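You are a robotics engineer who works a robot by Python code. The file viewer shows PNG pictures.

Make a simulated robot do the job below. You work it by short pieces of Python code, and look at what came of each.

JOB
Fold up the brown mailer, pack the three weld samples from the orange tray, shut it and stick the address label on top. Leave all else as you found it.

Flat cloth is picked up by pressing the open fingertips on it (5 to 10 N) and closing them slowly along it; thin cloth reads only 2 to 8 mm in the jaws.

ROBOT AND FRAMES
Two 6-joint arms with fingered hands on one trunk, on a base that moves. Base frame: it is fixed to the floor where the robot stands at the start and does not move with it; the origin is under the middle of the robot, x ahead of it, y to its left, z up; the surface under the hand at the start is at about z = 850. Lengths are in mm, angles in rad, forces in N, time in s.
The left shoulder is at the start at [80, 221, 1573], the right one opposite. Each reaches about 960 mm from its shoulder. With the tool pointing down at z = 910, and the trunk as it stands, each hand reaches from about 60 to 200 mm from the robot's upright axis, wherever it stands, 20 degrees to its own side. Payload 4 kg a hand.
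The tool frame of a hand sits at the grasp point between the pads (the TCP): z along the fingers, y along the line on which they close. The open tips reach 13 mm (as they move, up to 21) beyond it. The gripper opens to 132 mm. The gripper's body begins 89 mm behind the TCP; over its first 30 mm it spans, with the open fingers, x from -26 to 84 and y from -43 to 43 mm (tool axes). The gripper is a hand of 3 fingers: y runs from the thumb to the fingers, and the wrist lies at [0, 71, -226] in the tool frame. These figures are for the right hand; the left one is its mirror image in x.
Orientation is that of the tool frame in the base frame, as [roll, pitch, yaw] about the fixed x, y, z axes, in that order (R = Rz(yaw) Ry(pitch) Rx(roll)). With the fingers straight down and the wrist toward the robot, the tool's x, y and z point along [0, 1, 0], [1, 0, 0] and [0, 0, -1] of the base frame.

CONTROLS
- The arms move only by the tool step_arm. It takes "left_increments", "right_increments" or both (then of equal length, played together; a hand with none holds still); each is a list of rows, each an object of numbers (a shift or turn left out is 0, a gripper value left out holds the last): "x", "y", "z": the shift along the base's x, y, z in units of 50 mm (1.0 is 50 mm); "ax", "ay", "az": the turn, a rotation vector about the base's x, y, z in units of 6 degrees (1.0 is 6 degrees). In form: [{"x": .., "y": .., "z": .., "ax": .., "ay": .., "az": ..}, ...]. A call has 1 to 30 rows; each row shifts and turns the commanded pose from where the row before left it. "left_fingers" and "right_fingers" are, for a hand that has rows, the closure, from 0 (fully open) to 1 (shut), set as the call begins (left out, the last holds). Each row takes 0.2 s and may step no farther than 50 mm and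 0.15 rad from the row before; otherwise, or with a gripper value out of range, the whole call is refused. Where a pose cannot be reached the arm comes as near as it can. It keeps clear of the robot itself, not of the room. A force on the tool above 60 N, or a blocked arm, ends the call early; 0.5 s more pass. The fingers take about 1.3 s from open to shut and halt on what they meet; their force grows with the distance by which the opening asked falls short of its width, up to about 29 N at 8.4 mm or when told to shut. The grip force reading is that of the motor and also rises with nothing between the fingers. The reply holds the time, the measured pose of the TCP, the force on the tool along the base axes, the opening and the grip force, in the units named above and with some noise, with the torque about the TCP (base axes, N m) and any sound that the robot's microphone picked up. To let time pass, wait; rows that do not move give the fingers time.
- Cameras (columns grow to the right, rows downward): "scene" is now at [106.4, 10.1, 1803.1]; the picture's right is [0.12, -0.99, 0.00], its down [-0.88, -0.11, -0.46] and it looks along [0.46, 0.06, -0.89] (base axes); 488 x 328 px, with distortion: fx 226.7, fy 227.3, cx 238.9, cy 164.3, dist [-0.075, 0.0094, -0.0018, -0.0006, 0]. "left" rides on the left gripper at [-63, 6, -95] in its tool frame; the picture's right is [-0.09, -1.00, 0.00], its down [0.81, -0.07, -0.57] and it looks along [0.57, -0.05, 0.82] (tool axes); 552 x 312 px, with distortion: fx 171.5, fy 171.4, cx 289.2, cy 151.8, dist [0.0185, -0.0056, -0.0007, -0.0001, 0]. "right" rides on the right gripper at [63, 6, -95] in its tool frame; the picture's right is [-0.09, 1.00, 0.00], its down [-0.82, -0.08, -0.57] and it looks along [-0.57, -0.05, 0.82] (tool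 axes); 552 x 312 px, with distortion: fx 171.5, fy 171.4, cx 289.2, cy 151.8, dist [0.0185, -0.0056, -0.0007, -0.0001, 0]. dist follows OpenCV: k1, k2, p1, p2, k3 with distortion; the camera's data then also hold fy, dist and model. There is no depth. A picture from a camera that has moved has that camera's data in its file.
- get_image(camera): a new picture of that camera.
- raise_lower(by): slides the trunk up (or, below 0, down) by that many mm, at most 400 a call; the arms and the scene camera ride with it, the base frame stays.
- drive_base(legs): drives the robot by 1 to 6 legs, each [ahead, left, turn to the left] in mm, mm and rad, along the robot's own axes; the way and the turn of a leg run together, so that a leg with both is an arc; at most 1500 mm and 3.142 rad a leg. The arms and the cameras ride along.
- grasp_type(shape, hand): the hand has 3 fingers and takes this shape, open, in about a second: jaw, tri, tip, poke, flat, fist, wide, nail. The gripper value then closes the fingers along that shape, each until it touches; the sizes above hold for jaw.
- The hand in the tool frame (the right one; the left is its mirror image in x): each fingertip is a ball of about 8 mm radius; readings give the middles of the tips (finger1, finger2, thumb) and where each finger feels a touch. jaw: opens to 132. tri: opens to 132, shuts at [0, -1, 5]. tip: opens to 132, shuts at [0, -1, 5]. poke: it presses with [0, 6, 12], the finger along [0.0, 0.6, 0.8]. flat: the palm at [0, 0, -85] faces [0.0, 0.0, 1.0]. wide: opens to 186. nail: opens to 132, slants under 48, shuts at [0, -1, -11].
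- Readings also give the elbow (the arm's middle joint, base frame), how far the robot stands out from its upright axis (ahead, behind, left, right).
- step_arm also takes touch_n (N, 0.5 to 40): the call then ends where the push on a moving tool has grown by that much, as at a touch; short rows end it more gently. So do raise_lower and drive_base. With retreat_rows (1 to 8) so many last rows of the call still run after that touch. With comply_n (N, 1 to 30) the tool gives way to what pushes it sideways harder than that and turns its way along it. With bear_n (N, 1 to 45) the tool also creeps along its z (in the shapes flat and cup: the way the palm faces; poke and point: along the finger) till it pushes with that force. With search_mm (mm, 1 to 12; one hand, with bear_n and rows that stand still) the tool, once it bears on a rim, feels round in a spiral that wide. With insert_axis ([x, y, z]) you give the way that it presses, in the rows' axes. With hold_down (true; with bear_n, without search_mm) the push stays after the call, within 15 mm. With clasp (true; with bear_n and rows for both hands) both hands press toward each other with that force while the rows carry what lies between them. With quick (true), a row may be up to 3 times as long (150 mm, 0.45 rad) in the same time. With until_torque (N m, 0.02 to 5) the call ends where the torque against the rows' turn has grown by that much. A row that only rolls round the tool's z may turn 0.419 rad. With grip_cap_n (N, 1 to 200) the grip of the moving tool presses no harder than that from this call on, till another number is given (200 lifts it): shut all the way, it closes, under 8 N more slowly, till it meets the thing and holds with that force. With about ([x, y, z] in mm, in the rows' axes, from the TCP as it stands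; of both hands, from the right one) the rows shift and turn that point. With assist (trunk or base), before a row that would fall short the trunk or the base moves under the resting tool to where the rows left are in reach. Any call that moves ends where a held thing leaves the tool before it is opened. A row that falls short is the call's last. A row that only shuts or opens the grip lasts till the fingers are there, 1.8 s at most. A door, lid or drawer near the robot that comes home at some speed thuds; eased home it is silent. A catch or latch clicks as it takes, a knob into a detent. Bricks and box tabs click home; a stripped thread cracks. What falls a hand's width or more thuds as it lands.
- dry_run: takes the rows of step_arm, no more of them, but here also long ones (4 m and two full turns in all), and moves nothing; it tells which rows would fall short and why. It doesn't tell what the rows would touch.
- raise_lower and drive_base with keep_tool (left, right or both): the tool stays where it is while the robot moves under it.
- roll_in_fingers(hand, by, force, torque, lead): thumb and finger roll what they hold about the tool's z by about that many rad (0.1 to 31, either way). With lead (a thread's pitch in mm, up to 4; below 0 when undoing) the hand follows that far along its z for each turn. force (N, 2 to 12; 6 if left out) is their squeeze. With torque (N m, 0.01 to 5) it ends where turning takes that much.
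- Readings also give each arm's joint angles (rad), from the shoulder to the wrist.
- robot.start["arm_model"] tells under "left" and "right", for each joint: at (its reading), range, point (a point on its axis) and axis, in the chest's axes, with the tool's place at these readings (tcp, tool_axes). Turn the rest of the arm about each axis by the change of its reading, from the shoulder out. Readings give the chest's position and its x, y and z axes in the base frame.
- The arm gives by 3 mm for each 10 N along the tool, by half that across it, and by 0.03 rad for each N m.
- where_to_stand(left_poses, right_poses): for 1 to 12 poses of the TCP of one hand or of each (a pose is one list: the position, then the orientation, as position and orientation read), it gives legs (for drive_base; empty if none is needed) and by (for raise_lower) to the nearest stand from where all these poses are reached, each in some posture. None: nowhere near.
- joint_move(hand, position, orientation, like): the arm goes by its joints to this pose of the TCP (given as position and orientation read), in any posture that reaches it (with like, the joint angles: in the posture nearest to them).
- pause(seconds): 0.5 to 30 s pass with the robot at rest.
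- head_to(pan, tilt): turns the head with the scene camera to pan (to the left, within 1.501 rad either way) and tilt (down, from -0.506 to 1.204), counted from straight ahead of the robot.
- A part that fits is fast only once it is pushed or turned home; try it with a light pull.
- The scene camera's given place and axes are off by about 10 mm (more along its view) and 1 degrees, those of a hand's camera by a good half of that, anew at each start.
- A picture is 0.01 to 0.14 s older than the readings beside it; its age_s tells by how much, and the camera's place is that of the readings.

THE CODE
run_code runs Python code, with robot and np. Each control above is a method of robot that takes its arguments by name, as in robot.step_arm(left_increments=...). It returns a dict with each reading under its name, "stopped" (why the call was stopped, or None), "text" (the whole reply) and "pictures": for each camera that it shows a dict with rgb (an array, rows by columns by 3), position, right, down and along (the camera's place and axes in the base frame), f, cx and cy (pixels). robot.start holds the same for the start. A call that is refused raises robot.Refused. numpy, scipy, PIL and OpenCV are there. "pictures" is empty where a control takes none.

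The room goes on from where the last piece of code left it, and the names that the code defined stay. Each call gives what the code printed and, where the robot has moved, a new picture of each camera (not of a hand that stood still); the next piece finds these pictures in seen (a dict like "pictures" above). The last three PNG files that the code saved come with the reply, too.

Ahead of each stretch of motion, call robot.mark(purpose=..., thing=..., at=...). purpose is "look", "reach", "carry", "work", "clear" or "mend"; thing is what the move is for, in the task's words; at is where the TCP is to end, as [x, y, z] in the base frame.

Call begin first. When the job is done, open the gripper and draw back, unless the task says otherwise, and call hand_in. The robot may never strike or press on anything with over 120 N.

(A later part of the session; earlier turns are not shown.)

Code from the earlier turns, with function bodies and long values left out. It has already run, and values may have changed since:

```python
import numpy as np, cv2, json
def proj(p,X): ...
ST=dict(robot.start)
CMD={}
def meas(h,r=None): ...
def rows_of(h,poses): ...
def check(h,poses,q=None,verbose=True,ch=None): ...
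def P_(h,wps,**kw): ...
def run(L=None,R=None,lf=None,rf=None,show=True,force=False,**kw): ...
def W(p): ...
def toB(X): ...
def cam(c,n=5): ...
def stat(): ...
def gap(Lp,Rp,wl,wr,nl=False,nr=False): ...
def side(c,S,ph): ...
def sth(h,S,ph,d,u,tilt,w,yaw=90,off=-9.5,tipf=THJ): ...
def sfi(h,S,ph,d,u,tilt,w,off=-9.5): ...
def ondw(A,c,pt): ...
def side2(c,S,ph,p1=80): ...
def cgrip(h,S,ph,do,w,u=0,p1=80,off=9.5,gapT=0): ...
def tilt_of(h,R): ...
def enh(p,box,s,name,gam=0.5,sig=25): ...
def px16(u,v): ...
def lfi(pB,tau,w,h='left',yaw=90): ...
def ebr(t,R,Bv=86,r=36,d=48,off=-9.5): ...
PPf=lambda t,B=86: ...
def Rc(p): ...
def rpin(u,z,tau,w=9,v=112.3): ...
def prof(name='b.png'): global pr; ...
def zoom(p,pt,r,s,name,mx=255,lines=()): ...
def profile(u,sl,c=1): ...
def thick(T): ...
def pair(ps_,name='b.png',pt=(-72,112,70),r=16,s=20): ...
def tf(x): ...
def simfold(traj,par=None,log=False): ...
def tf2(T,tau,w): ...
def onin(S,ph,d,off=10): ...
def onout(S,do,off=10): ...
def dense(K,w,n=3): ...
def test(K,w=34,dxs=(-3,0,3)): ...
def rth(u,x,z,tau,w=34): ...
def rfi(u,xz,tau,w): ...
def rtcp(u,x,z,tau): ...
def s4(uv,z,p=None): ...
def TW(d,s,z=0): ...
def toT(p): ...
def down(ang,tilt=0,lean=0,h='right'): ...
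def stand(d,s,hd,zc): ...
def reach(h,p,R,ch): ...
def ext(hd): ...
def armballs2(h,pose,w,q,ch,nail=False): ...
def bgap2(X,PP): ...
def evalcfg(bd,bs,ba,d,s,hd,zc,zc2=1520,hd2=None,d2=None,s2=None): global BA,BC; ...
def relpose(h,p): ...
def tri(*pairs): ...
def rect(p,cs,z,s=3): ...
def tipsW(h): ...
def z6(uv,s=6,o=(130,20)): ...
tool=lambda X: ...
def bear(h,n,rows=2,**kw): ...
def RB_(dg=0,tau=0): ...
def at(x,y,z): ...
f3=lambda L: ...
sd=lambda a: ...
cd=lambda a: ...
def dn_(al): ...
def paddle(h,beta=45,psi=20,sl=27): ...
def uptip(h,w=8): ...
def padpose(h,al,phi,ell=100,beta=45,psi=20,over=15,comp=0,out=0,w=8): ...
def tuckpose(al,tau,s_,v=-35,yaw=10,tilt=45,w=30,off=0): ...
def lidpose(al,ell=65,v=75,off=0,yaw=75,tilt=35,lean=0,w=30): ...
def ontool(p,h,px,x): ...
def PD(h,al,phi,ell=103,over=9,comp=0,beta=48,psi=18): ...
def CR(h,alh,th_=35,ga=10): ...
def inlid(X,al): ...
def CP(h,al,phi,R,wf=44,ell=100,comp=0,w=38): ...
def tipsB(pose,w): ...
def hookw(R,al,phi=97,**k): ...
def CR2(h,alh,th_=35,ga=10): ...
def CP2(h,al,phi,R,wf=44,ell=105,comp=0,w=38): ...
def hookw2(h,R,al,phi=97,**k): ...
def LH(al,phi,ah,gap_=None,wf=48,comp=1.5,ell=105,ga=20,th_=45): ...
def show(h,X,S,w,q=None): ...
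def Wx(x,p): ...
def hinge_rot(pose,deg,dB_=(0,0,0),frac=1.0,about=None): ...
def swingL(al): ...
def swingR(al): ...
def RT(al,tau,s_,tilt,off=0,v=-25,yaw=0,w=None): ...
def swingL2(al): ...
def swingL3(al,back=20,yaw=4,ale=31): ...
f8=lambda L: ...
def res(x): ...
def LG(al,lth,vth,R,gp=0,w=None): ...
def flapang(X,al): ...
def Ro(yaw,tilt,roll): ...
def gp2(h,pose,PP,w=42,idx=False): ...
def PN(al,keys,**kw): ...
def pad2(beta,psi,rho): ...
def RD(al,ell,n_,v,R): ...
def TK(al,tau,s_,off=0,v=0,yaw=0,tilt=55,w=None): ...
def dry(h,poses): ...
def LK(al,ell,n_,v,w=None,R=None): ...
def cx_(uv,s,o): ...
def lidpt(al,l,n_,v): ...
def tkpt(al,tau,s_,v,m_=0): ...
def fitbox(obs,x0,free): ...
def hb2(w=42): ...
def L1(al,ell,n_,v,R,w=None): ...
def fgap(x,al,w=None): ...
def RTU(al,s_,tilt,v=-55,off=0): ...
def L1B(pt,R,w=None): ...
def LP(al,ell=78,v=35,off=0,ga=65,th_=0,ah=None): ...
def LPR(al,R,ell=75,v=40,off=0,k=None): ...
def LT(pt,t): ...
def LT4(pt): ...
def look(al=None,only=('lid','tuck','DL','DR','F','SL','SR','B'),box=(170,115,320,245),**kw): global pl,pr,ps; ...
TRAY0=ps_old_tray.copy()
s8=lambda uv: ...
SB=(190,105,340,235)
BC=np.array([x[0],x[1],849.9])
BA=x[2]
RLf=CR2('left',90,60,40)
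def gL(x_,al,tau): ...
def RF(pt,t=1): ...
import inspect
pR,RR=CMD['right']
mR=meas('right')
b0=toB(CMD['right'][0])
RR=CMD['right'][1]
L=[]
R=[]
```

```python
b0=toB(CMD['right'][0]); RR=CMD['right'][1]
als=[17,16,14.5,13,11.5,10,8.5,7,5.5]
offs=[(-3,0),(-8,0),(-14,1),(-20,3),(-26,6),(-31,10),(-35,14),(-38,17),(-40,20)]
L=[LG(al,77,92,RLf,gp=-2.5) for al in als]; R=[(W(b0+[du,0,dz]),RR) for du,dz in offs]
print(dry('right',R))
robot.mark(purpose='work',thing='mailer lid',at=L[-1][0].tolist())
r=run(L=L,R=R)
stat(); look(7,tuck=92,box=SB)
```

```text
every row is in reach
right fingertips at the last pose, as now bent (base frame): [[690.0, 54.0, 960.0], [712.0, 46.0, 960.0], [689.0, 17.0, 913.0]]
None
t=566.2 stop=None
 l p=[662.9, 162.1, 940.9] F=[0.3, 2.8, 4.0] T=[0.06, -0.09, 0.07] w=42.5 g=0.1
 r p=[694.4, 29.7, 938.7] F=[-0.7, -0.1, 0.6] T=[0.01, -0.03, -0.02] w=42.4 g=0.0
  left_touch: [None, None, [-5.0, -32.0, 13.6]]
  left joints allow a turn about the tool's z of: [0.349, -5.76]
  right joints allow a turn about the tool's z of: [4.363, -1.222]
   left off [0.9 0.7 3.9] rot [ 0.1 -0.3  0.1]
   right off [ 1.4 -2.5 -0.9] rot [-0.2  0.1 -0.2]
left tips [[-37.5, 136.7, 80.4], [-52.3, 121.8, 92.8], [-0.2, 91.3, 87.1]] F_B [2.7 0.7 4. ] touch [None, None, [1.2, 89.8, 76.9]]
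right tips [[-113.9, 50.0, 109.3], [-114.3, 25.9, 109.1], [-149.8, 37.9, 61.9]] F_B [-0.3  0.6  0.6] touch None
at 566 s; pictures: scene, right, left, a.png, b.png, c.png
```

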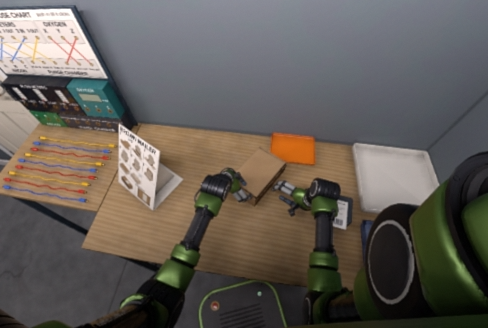

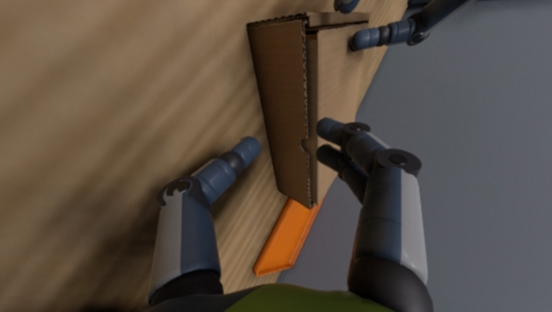

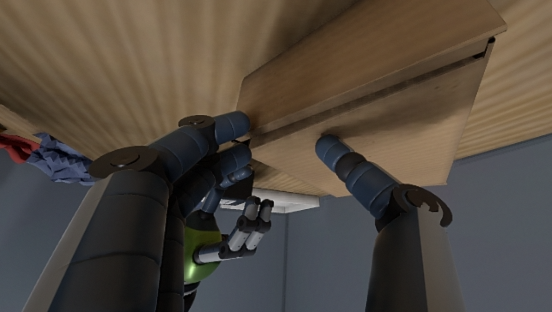

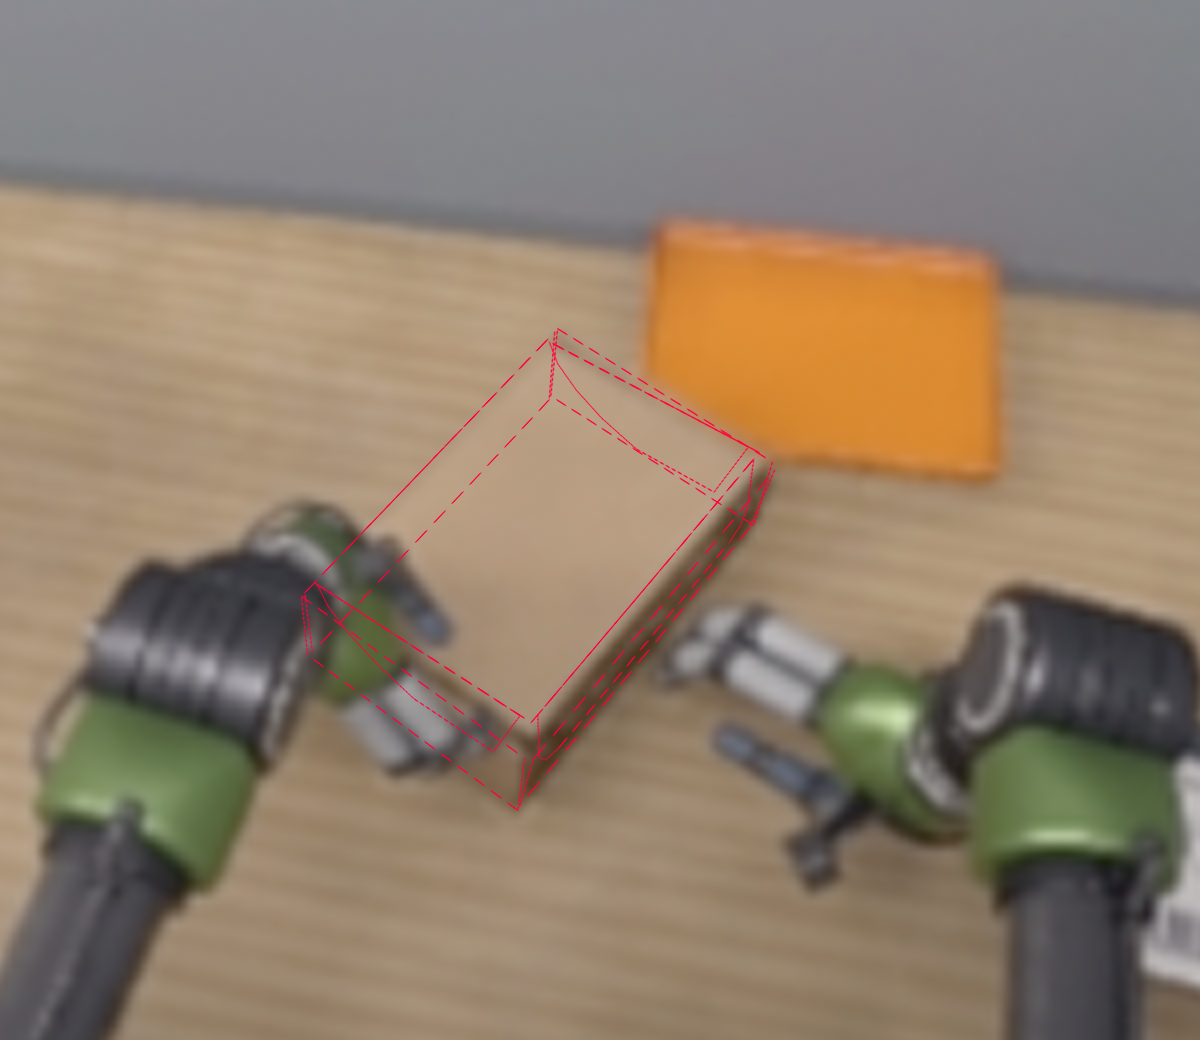

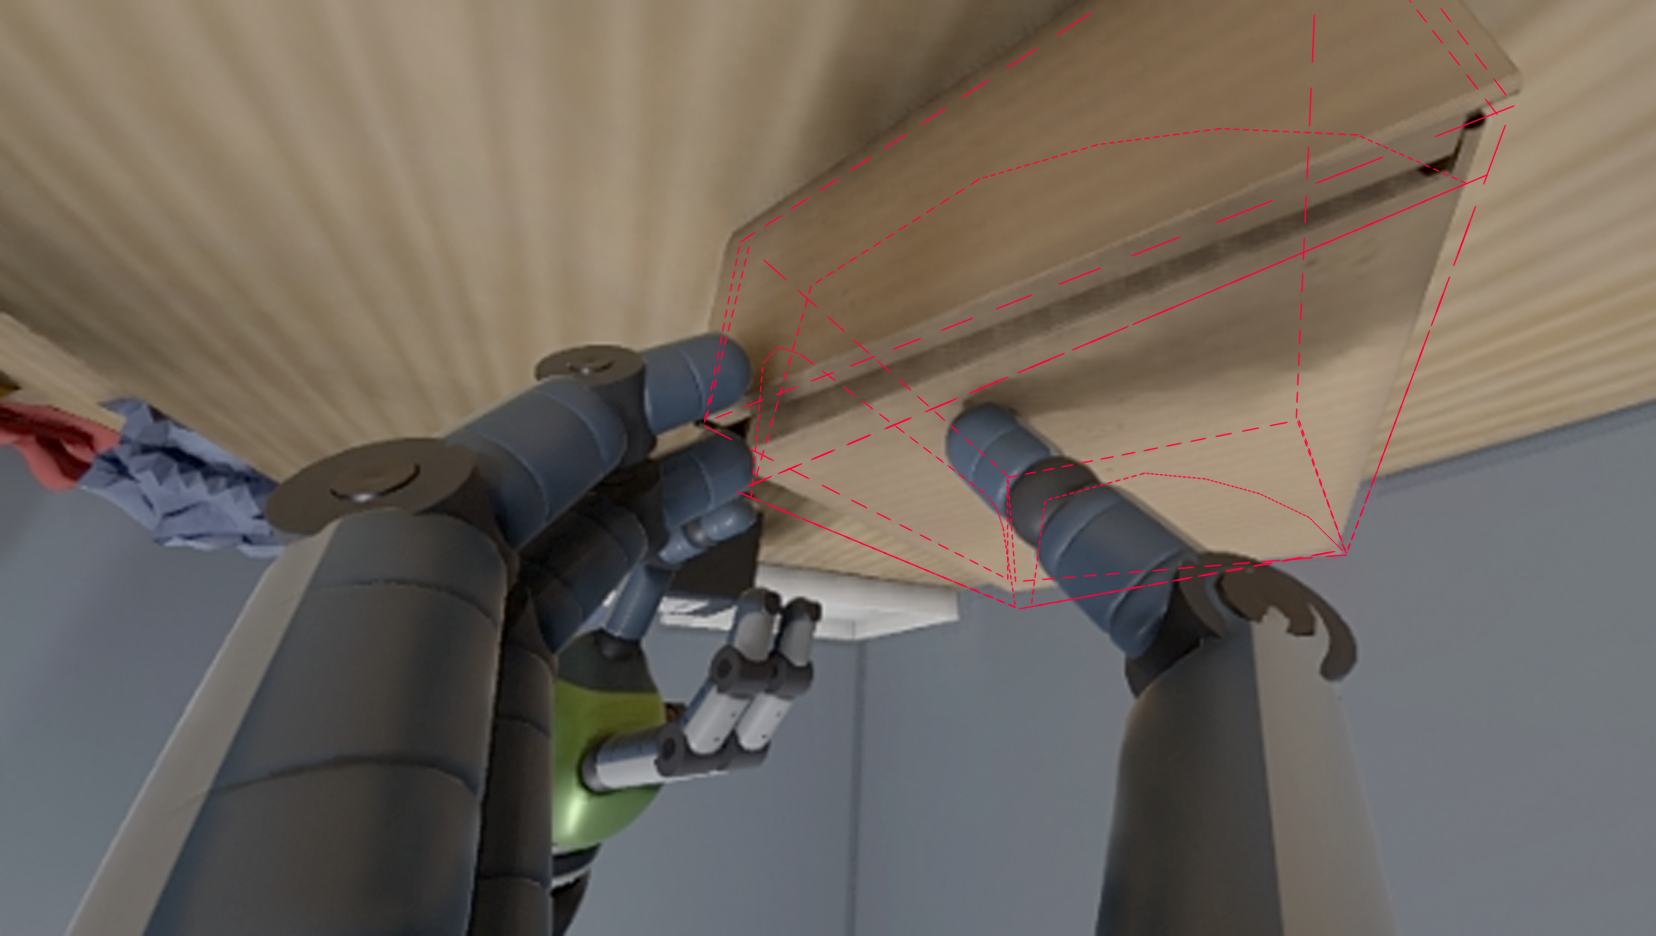

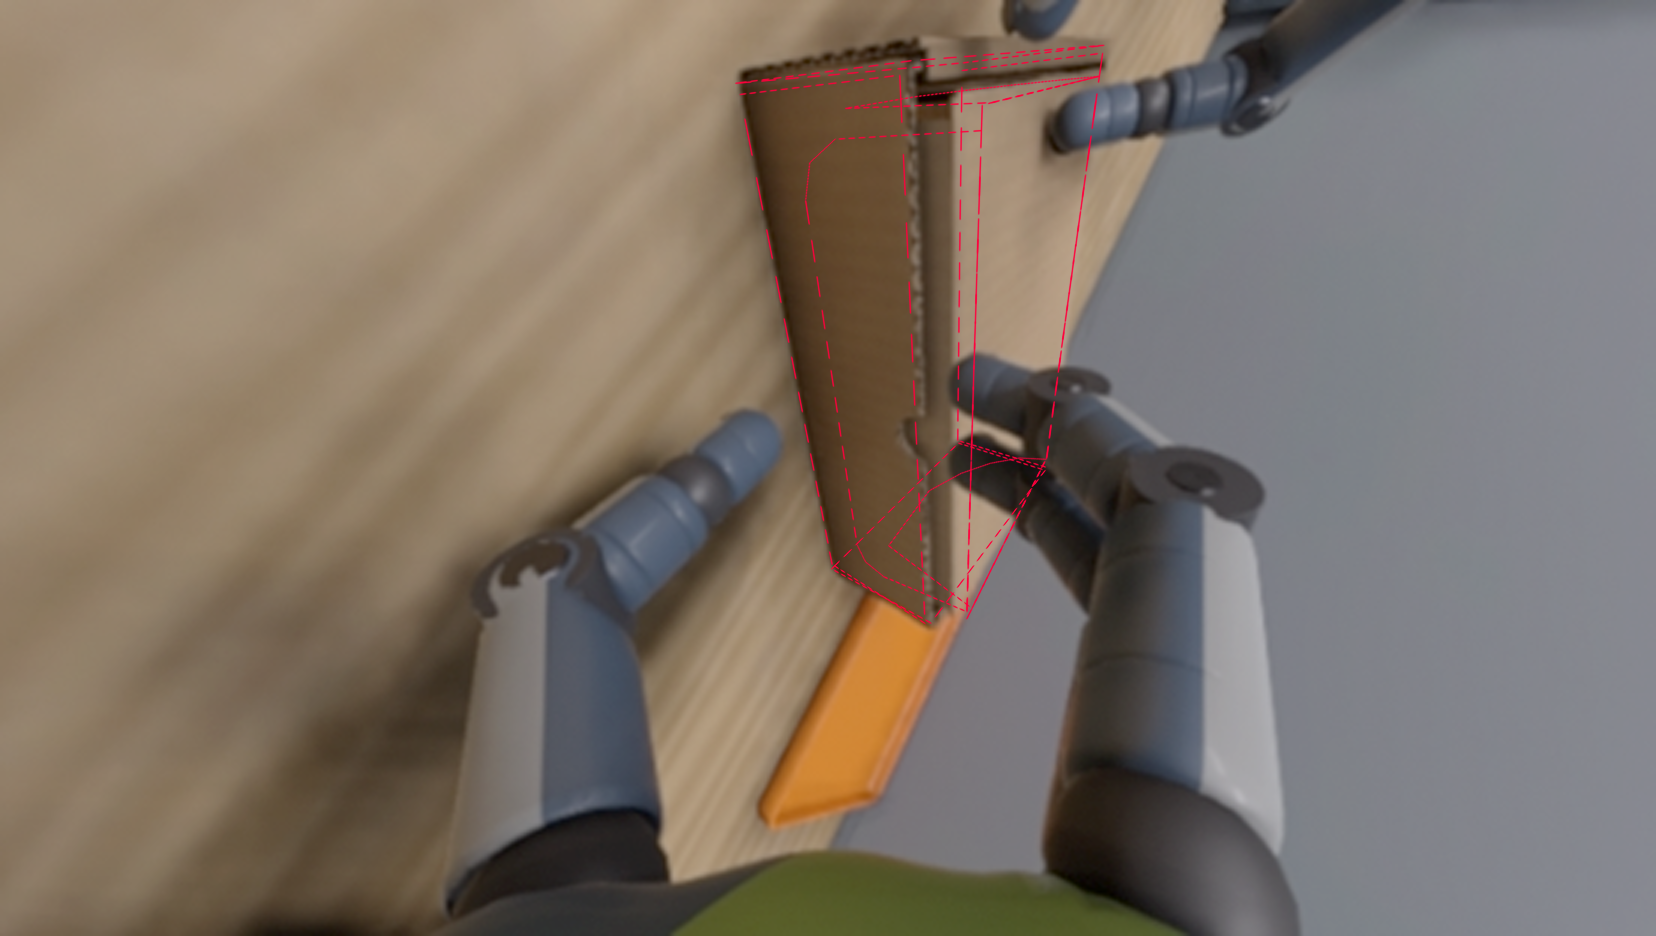

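```python
b0=toB(CMD['left'][0])
L=[(W(b0+[-0.3*k/2,0,-2.0*k]),RLf) for k in range(1,8)]
robot.mark(purpose='work',thing='mailer lid',at=L[-1][0].tolist())
r=run(L=L,touch_n=10)
stat(); look(0,tuck=88,box=SB)
```

```text
t=568.3 stop=stopped in row 7 (left hand): the force on the tool changed by as much as was asked; the commanded pose now lies on the row's line, as far along as the tool got
 l p=[662.2, 161.2, 933.4] F=[-1.1, -1.1, 2.0] T=[0.01, -0.01, 0.01] w=41.5 g=0.0
 r p=[694.9, 29.9, 938.5] F=[-0.6, -0.9, 0.0] T=[-0.04, -0.01, 0.05] w=42.4 g=0.1
  left_touch: [None, None, [-5.1, -31.5, 14.2]]
  left joints allow a turn about the tool's z of: [0.349, -5.76]
  stopped in row 7 (left hand): the force on the tool changed by as much as was asked; the commanded pose now lies on the row's line, as far along as the tool got
   left off [ 0.5  0.7 10.4] rot [-0.1 -0.8  0.1]
left tips [[-38.6, 136.9, 72.7], [-53.4, 122.2, 85.2], [-1.5, 93.3, 80.3]] F_B [-1.4  0.7  2. ] touch [None, None, [-0.4, 90.2, 69.0]]
right tips [[-113.5, 49.6, 109.1], [-113.9, 25.5, 108.9], [-149.5, 37.5, 61.7]] F_B [-1.1  0.3  0. ] touch None
at 568 s; pictures: scene, left, a.png, b.png, c.png
```

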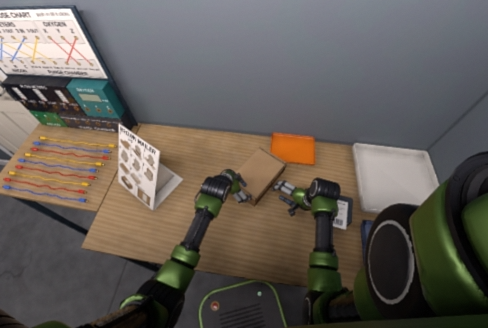

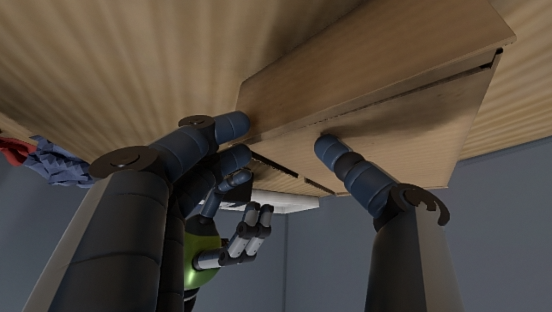

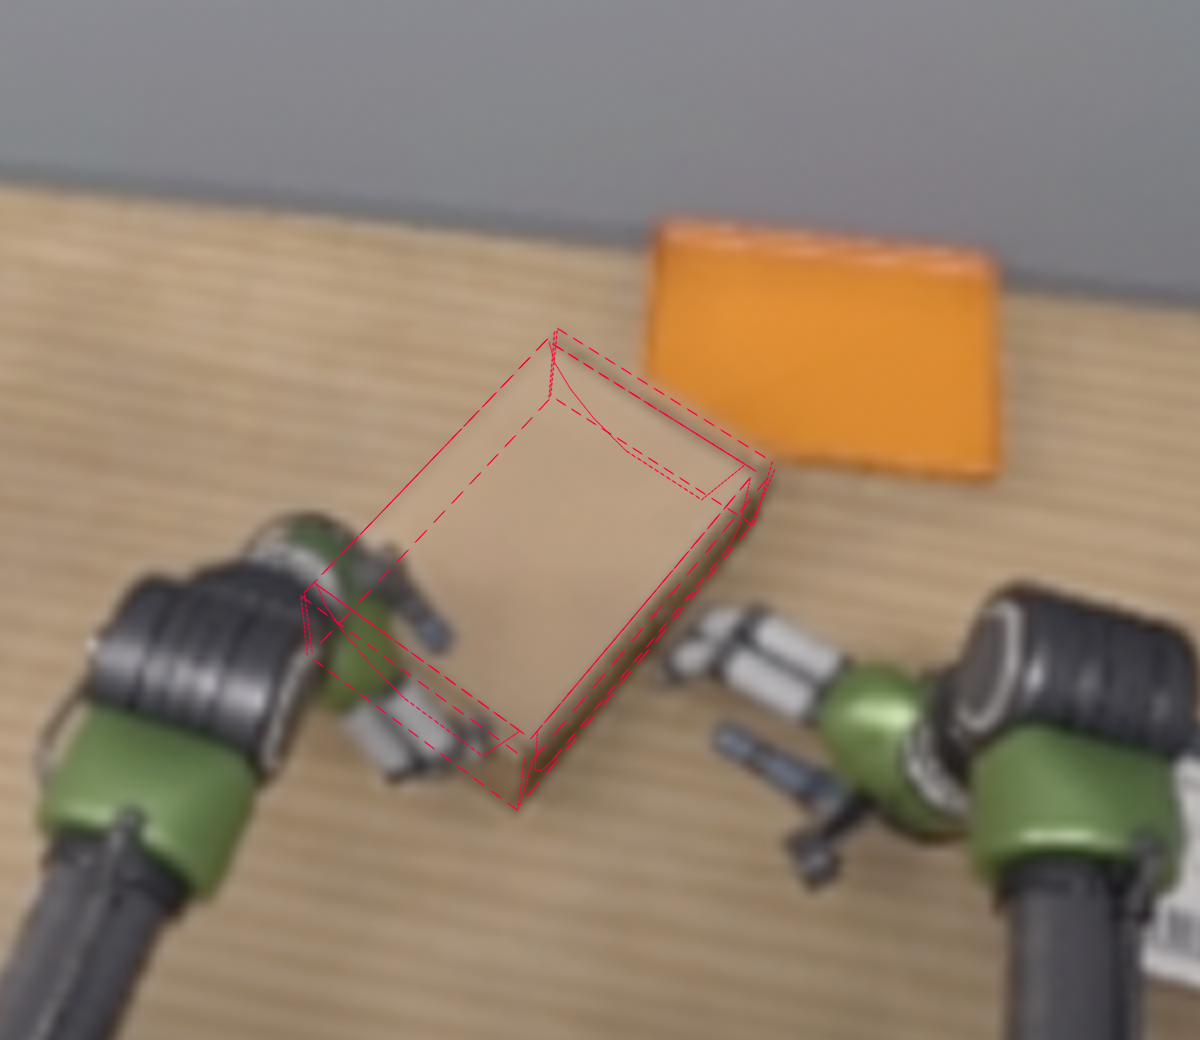

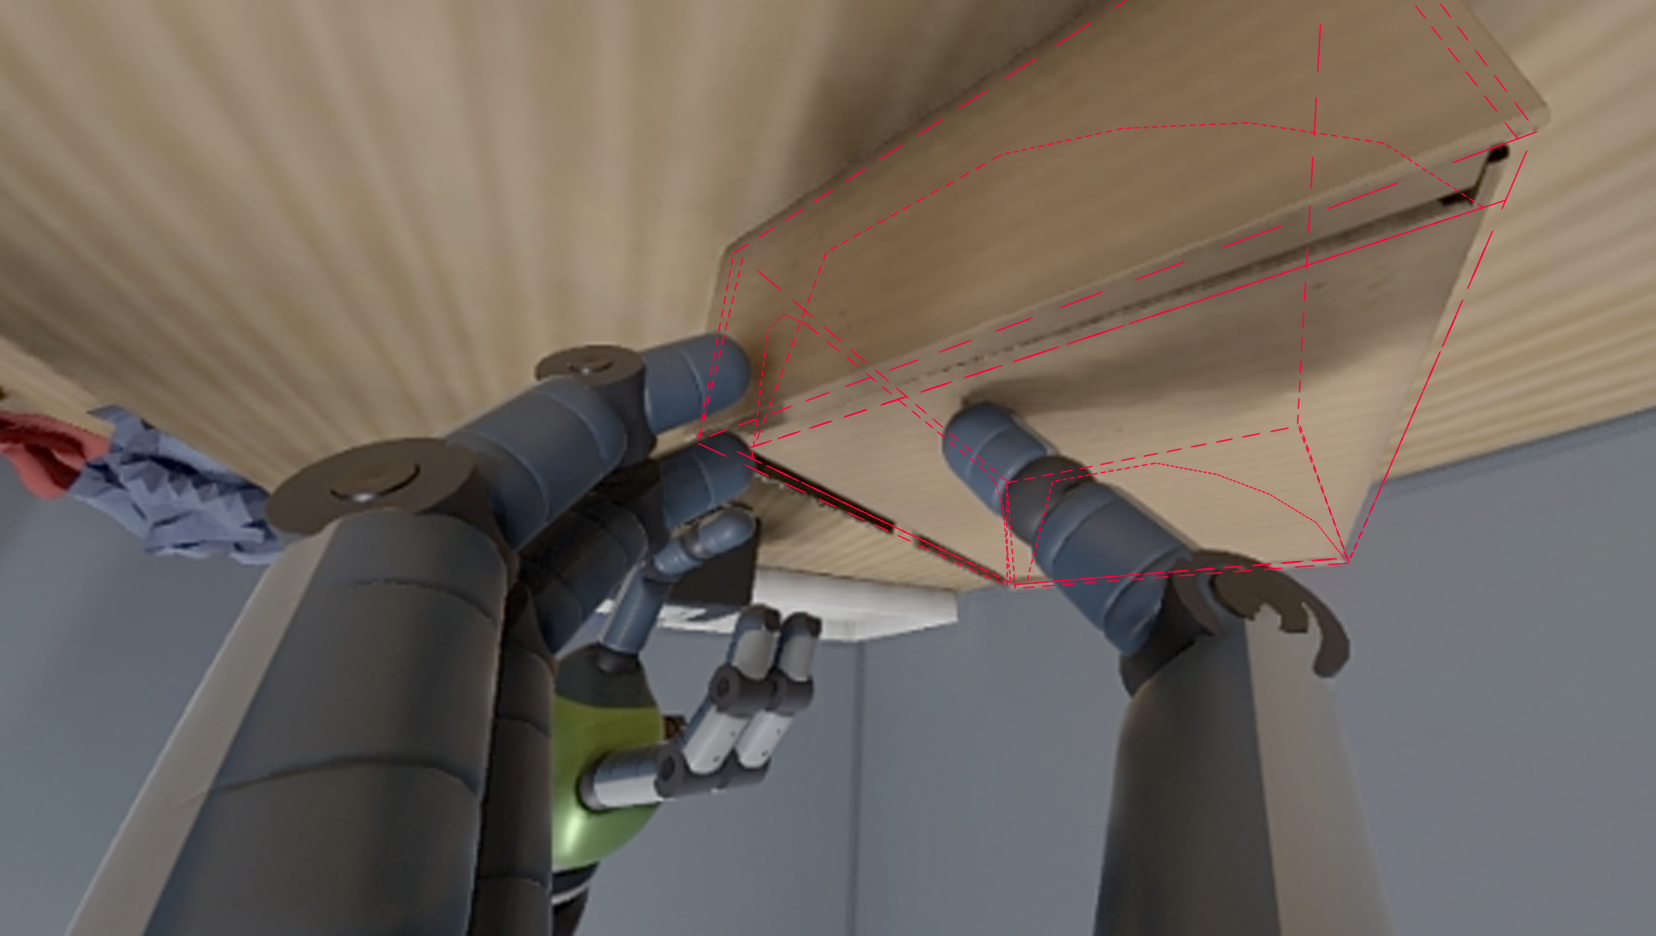

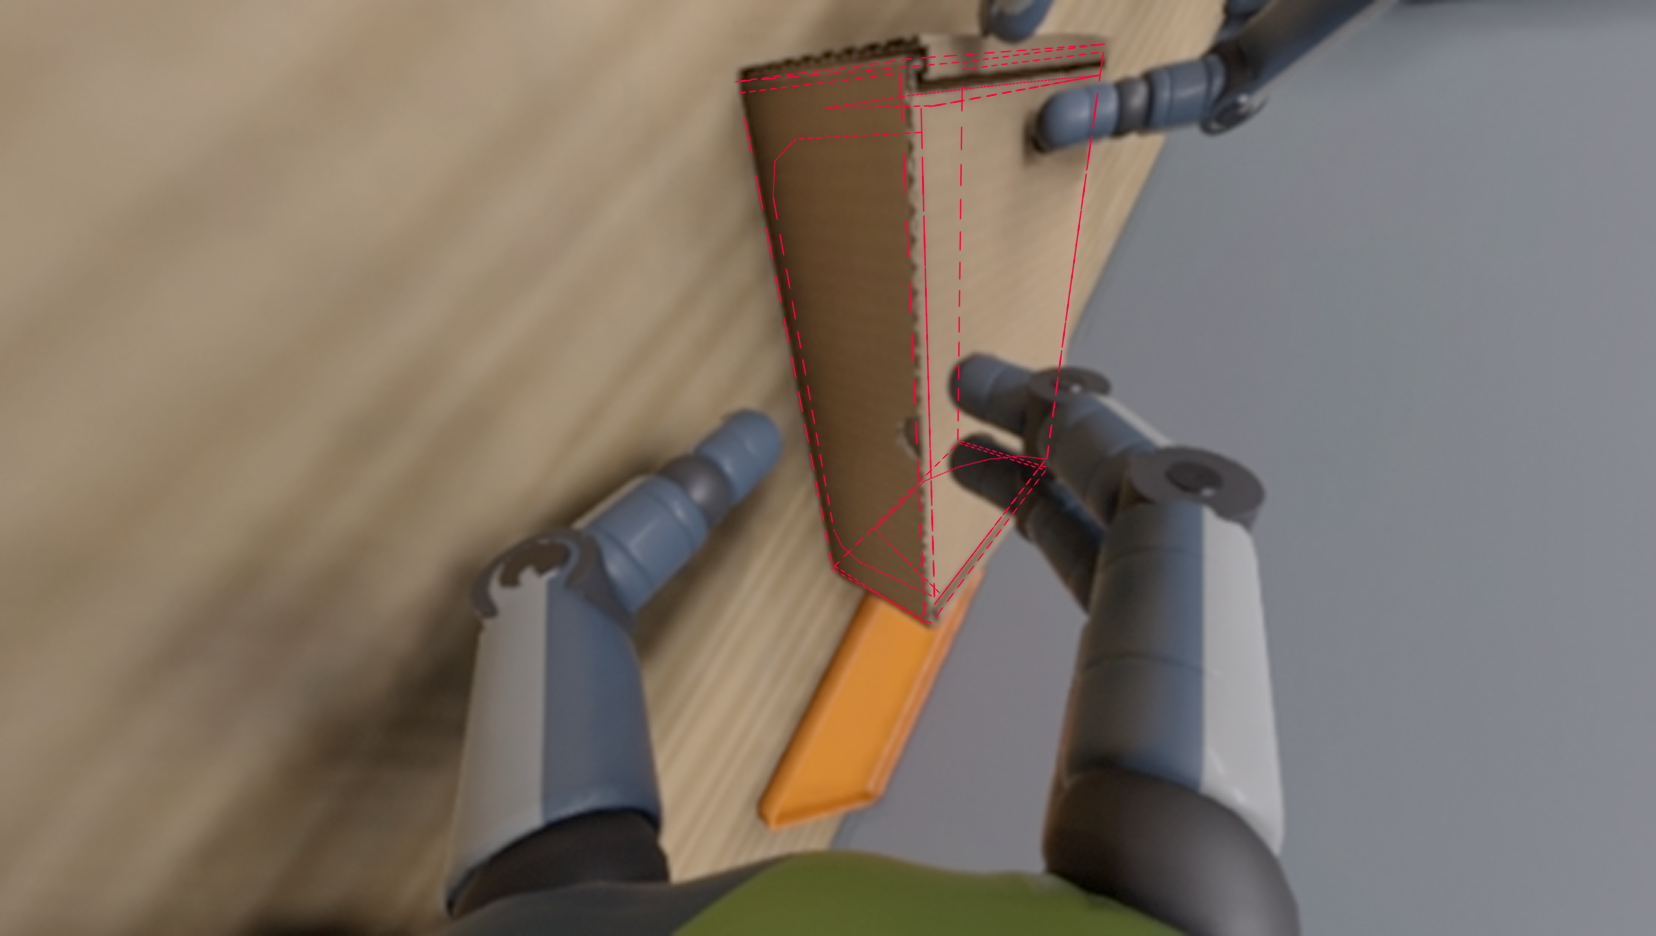

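```python
print([toB(np.array([*p[:2],868.])).round(0) for p in TRAY0])
```

```text
[array([ 112., -213.,   18.]), array([ -71., -329.,   18.]), array([-158., -178.,   18.]), array([ 24., -68.,  18.])]
at 568 s; pictures: none, as the robot has not moved
```

```python
def dq(h,poses):
    r=robot.dry_run(**{h+'_increments':rows_of(h,poses)}); return r['text'].split('\n')[0][:200]
for dv in (75,90):
  for tilt in (60,70,80,90):
    p=(W([-47,-19+dv,107]),down(BA,tilt))
    pp=P_('right',[(W([-90,dv-19,140]),p[1]),p],n=4)
    print(dv,tilt,p[0].round(0),check('right',pp,verbose=False)[1:],dq('right',pp))
print(ST.keys() if hasattr(ST,'keys') else ST)
```

```text
75 60 [707. 119. 957.] ([], np.float64(0.5044326607755372)) every row is in reach
75 70 [707. 119. 957.] ([], np.float64(0.5696579968733357)) every row is in reach
75 80 [707. 119. 957.] ([], np.float64(0.6080255609314031)) every row is in reach
75 90 [707. 119. 957.] ([], np.float64(0.6406609641398318)) every row is in reach
90 60 [693. 124. 957.] ([], np.float64(0.5154083017229392)) every row is in reach
90 70 [693. 124. 957.] ([], np.float64(0.5753449666512129)) every row is in reach
90 80 [693. 124. 957.] ([], np.float64(0.6131686999256789)) every row is in reach
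90 90 [693. 124. 957.] ([], np.float64(0.6456585849787384)) every row is in reach
dict_keys(['stopped', 'text', 'clock', 'left_position', 'left_orientation', 'left_contact_force', 'left_ft_torque', 'left_gripper_width', 'left_grasp_force', 'left_shape', 'left_fingertips', 'left_joint angles', 'left_elbow', 'right_position', 'right_orientation', 'right_contact_force', 'right_ft_torque', 'right_gripper_width', 'right_grasp_force', 'right_shape', 'right_fingertips', 'right_joint angles', 'right_elbow', 'trunk travel left (down, up)', 'robot x, y, heading', 'stands out', 'chest position', 'chest axes', 'head pan, tilt', 'pictures', 'arm_model', 'left hand out of reach, approached as far as the arm can', "left joints allow a turn about the tool's z of", "right joints allow a turn about the tool's z of", 'stopped in row 6 (left hand)', 'stopped in row 8 (right hand)', 'left_mean force', 'left_still pressing with', 'right_mean force', 'right_touch', 'stopped in row 9 (right hand)', 'stopped in row 5 (right hand)', 'left_touch', 'stopped in row 7 (right hand)', 'right_still pressing with', 'stopped in row 5 (left hand)', 'stopped in row 2 (left hand)', 'stopped in row 8 (left hand)', 'heard', 'stopped in row 4 (right hand)', 'right hand out of reach, approached as far as the arm can', 'stopped in row 7 (left hand)'])
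at 568 s; pictures: scene
```

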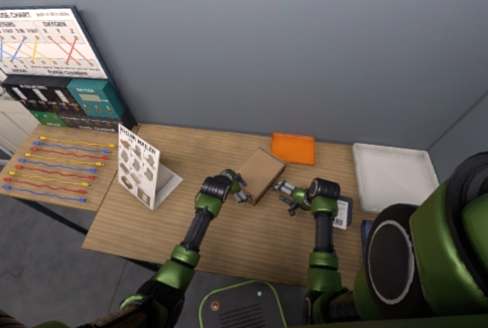

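```python
ps=cam('scene',8)
from PIL import Image, ImageDraw
im=Image.fromarray(np.asarray(ps['rgb']).astype(np.uint8)).crop((262,124,326,174)).resize((64*16,50*16),Image.BICUBIC)
d=ImageDraw.Draw(im)
def drawpoly(d,pic,P,s,o,col):
    uv=proj(pic,np.array(P,float)); q=[((u+0.5-o[0])*s,(v+0.5-o[1])*s) for u,v in uv]; d.line(q+[q[0]],fill=col,width=1)
TR0=np.array([[*p[:2],868.] for p in TRAY0]); 
drawpoly(d,ps,TR0,16,(262,124),(0,0,255)); drawpoly(d,ps,TR0+[39,-33,0],16,(262,124),(0,255,0))
im.save('a.png')
print(TR0, toT(TR0+[39,-33,0]))
for tilt in (0,10,20,30,40):
  for yaw in (10.8,):
    p=(np.array([903,30,864.]),down(yaw,tilt))
    pp=P_('right',[(p[0]+[-20,0,80],p[1]),p],n=5)
    print(tilt,check('right',pp,verbose=False)[1:],dq('right',pp))
```

```text
[[1014.6  177.4  868. ]
 [1061.2  -33.9  868. ]
 [ 890.4  -64.6  868. ]
 [ 847.9  144.5  868. ]] [[ 702.2   91.5  868. ]
 [ 708.3 -124.9  868. ]
 [ 534.8 -123.   868. ]
 [ 532.3   90.3  868. ]]
0 ([(2, np.float64(22.2)), (4, np.float64(58.2))], np.float64(0.0)) right hand would fall short: row 3, 4, 5 (row 3: joint 5 at its end (1 is at the shoulder); short by 27.0 mm and 0.192 rad; no clear posture reaches the last pose from here; it does with the base 318.
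10 ([(4, np.float64(29.8))], np.float64(0.0003007159520129754)) right hand would fall short: row 4, 5 (row 4: joint 5 at its end (1 is at the shoulder); short by 31.0 mm and 0.209 rad; the last pose is in reach with the trunk moved by -50.0 mm; with assist the rob
20 ([], np.float64(0.07457631505649753)) every row is in reach
30 ([], np.float64(0.1998613375453342)) every row is in reach
40 ([], np.float64(0.3711218483565044)) every row is in reach
at 568 s; pictures: scene, a.png
```

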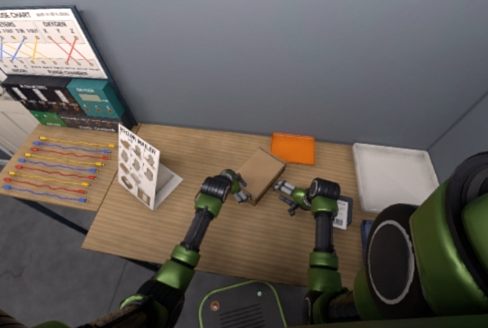

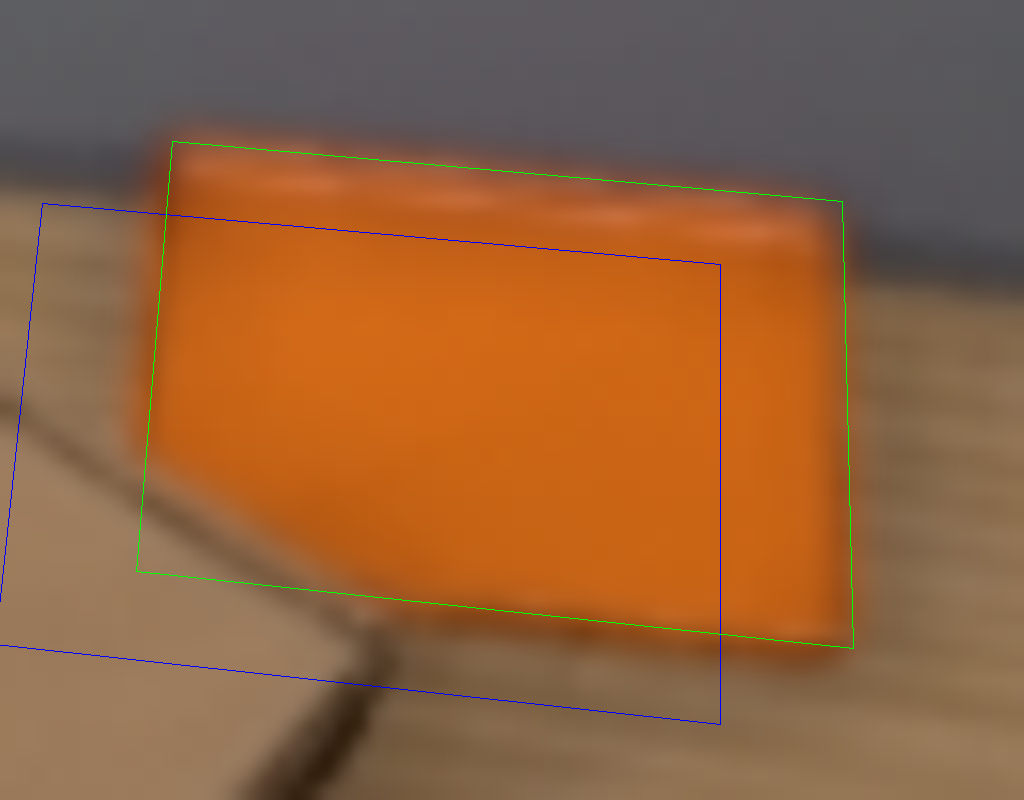

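```python
b0=toB(CMD['left'][0])
dvs=[0,0,3,9,18,29,41,53,65,76,85,90]
L=[(W(b0+[0,dv,0]),RLf) for dv in dvs]
print(dq('left',L),check('left',L,verbose=False)[1:])
robot.mark(purpose='mend',thing='mailer, slid clear of the orange tray',at=L[-1][0].tolist())
r=run(L=L,bear_n=13,insert_axis=[0,0,-1])
stat(); BCold=BC.copy(); BC=W([0,85,0]); look(-1.5,tuck=88,box=SB)
```

```text
every row is in reach ([], np.float64(0.45473761345464503))
t=571.1 stop=None
 l p=[580.2, 189.6, 930.3] F=[5.6, -2.6, 12.8] T=[0.15, -0.43, -0.13] w=41.4 g=0.1
 r p=[694.4, 29.3, 938.6] F=[-0.2, 0.0, 0.0] T=[0.04, -0.03, -0.02] w=42.4 g=0.0
  left_touch: [None, None, [-4.1, -29.8, 11.4]]
  left joints allow a turn about the tool's z of: [0.175, -2.269]
   left off [ 2.7 -2.1 -3.1] rot [ 0.4 -0.7 -0.4]
left tips [[-39.3, 223.9, 69.6], [-54.4, 209.2, 81.9], [-2.5, 179.0, 77.5]] F_B [-0.5 -6.1 12.8] touch [None, None, [-2.5, 178.4, 68.9]]
right tips [[-114.3, 49.8, 109.2], [-114.7, 25.7, 109.0], [-150.2, 37.8, 61.8]] F_B [-0.1  0.2  0. ] touch None
at 571 s; pictures: scene, left, a.png, b.png, c.png
```

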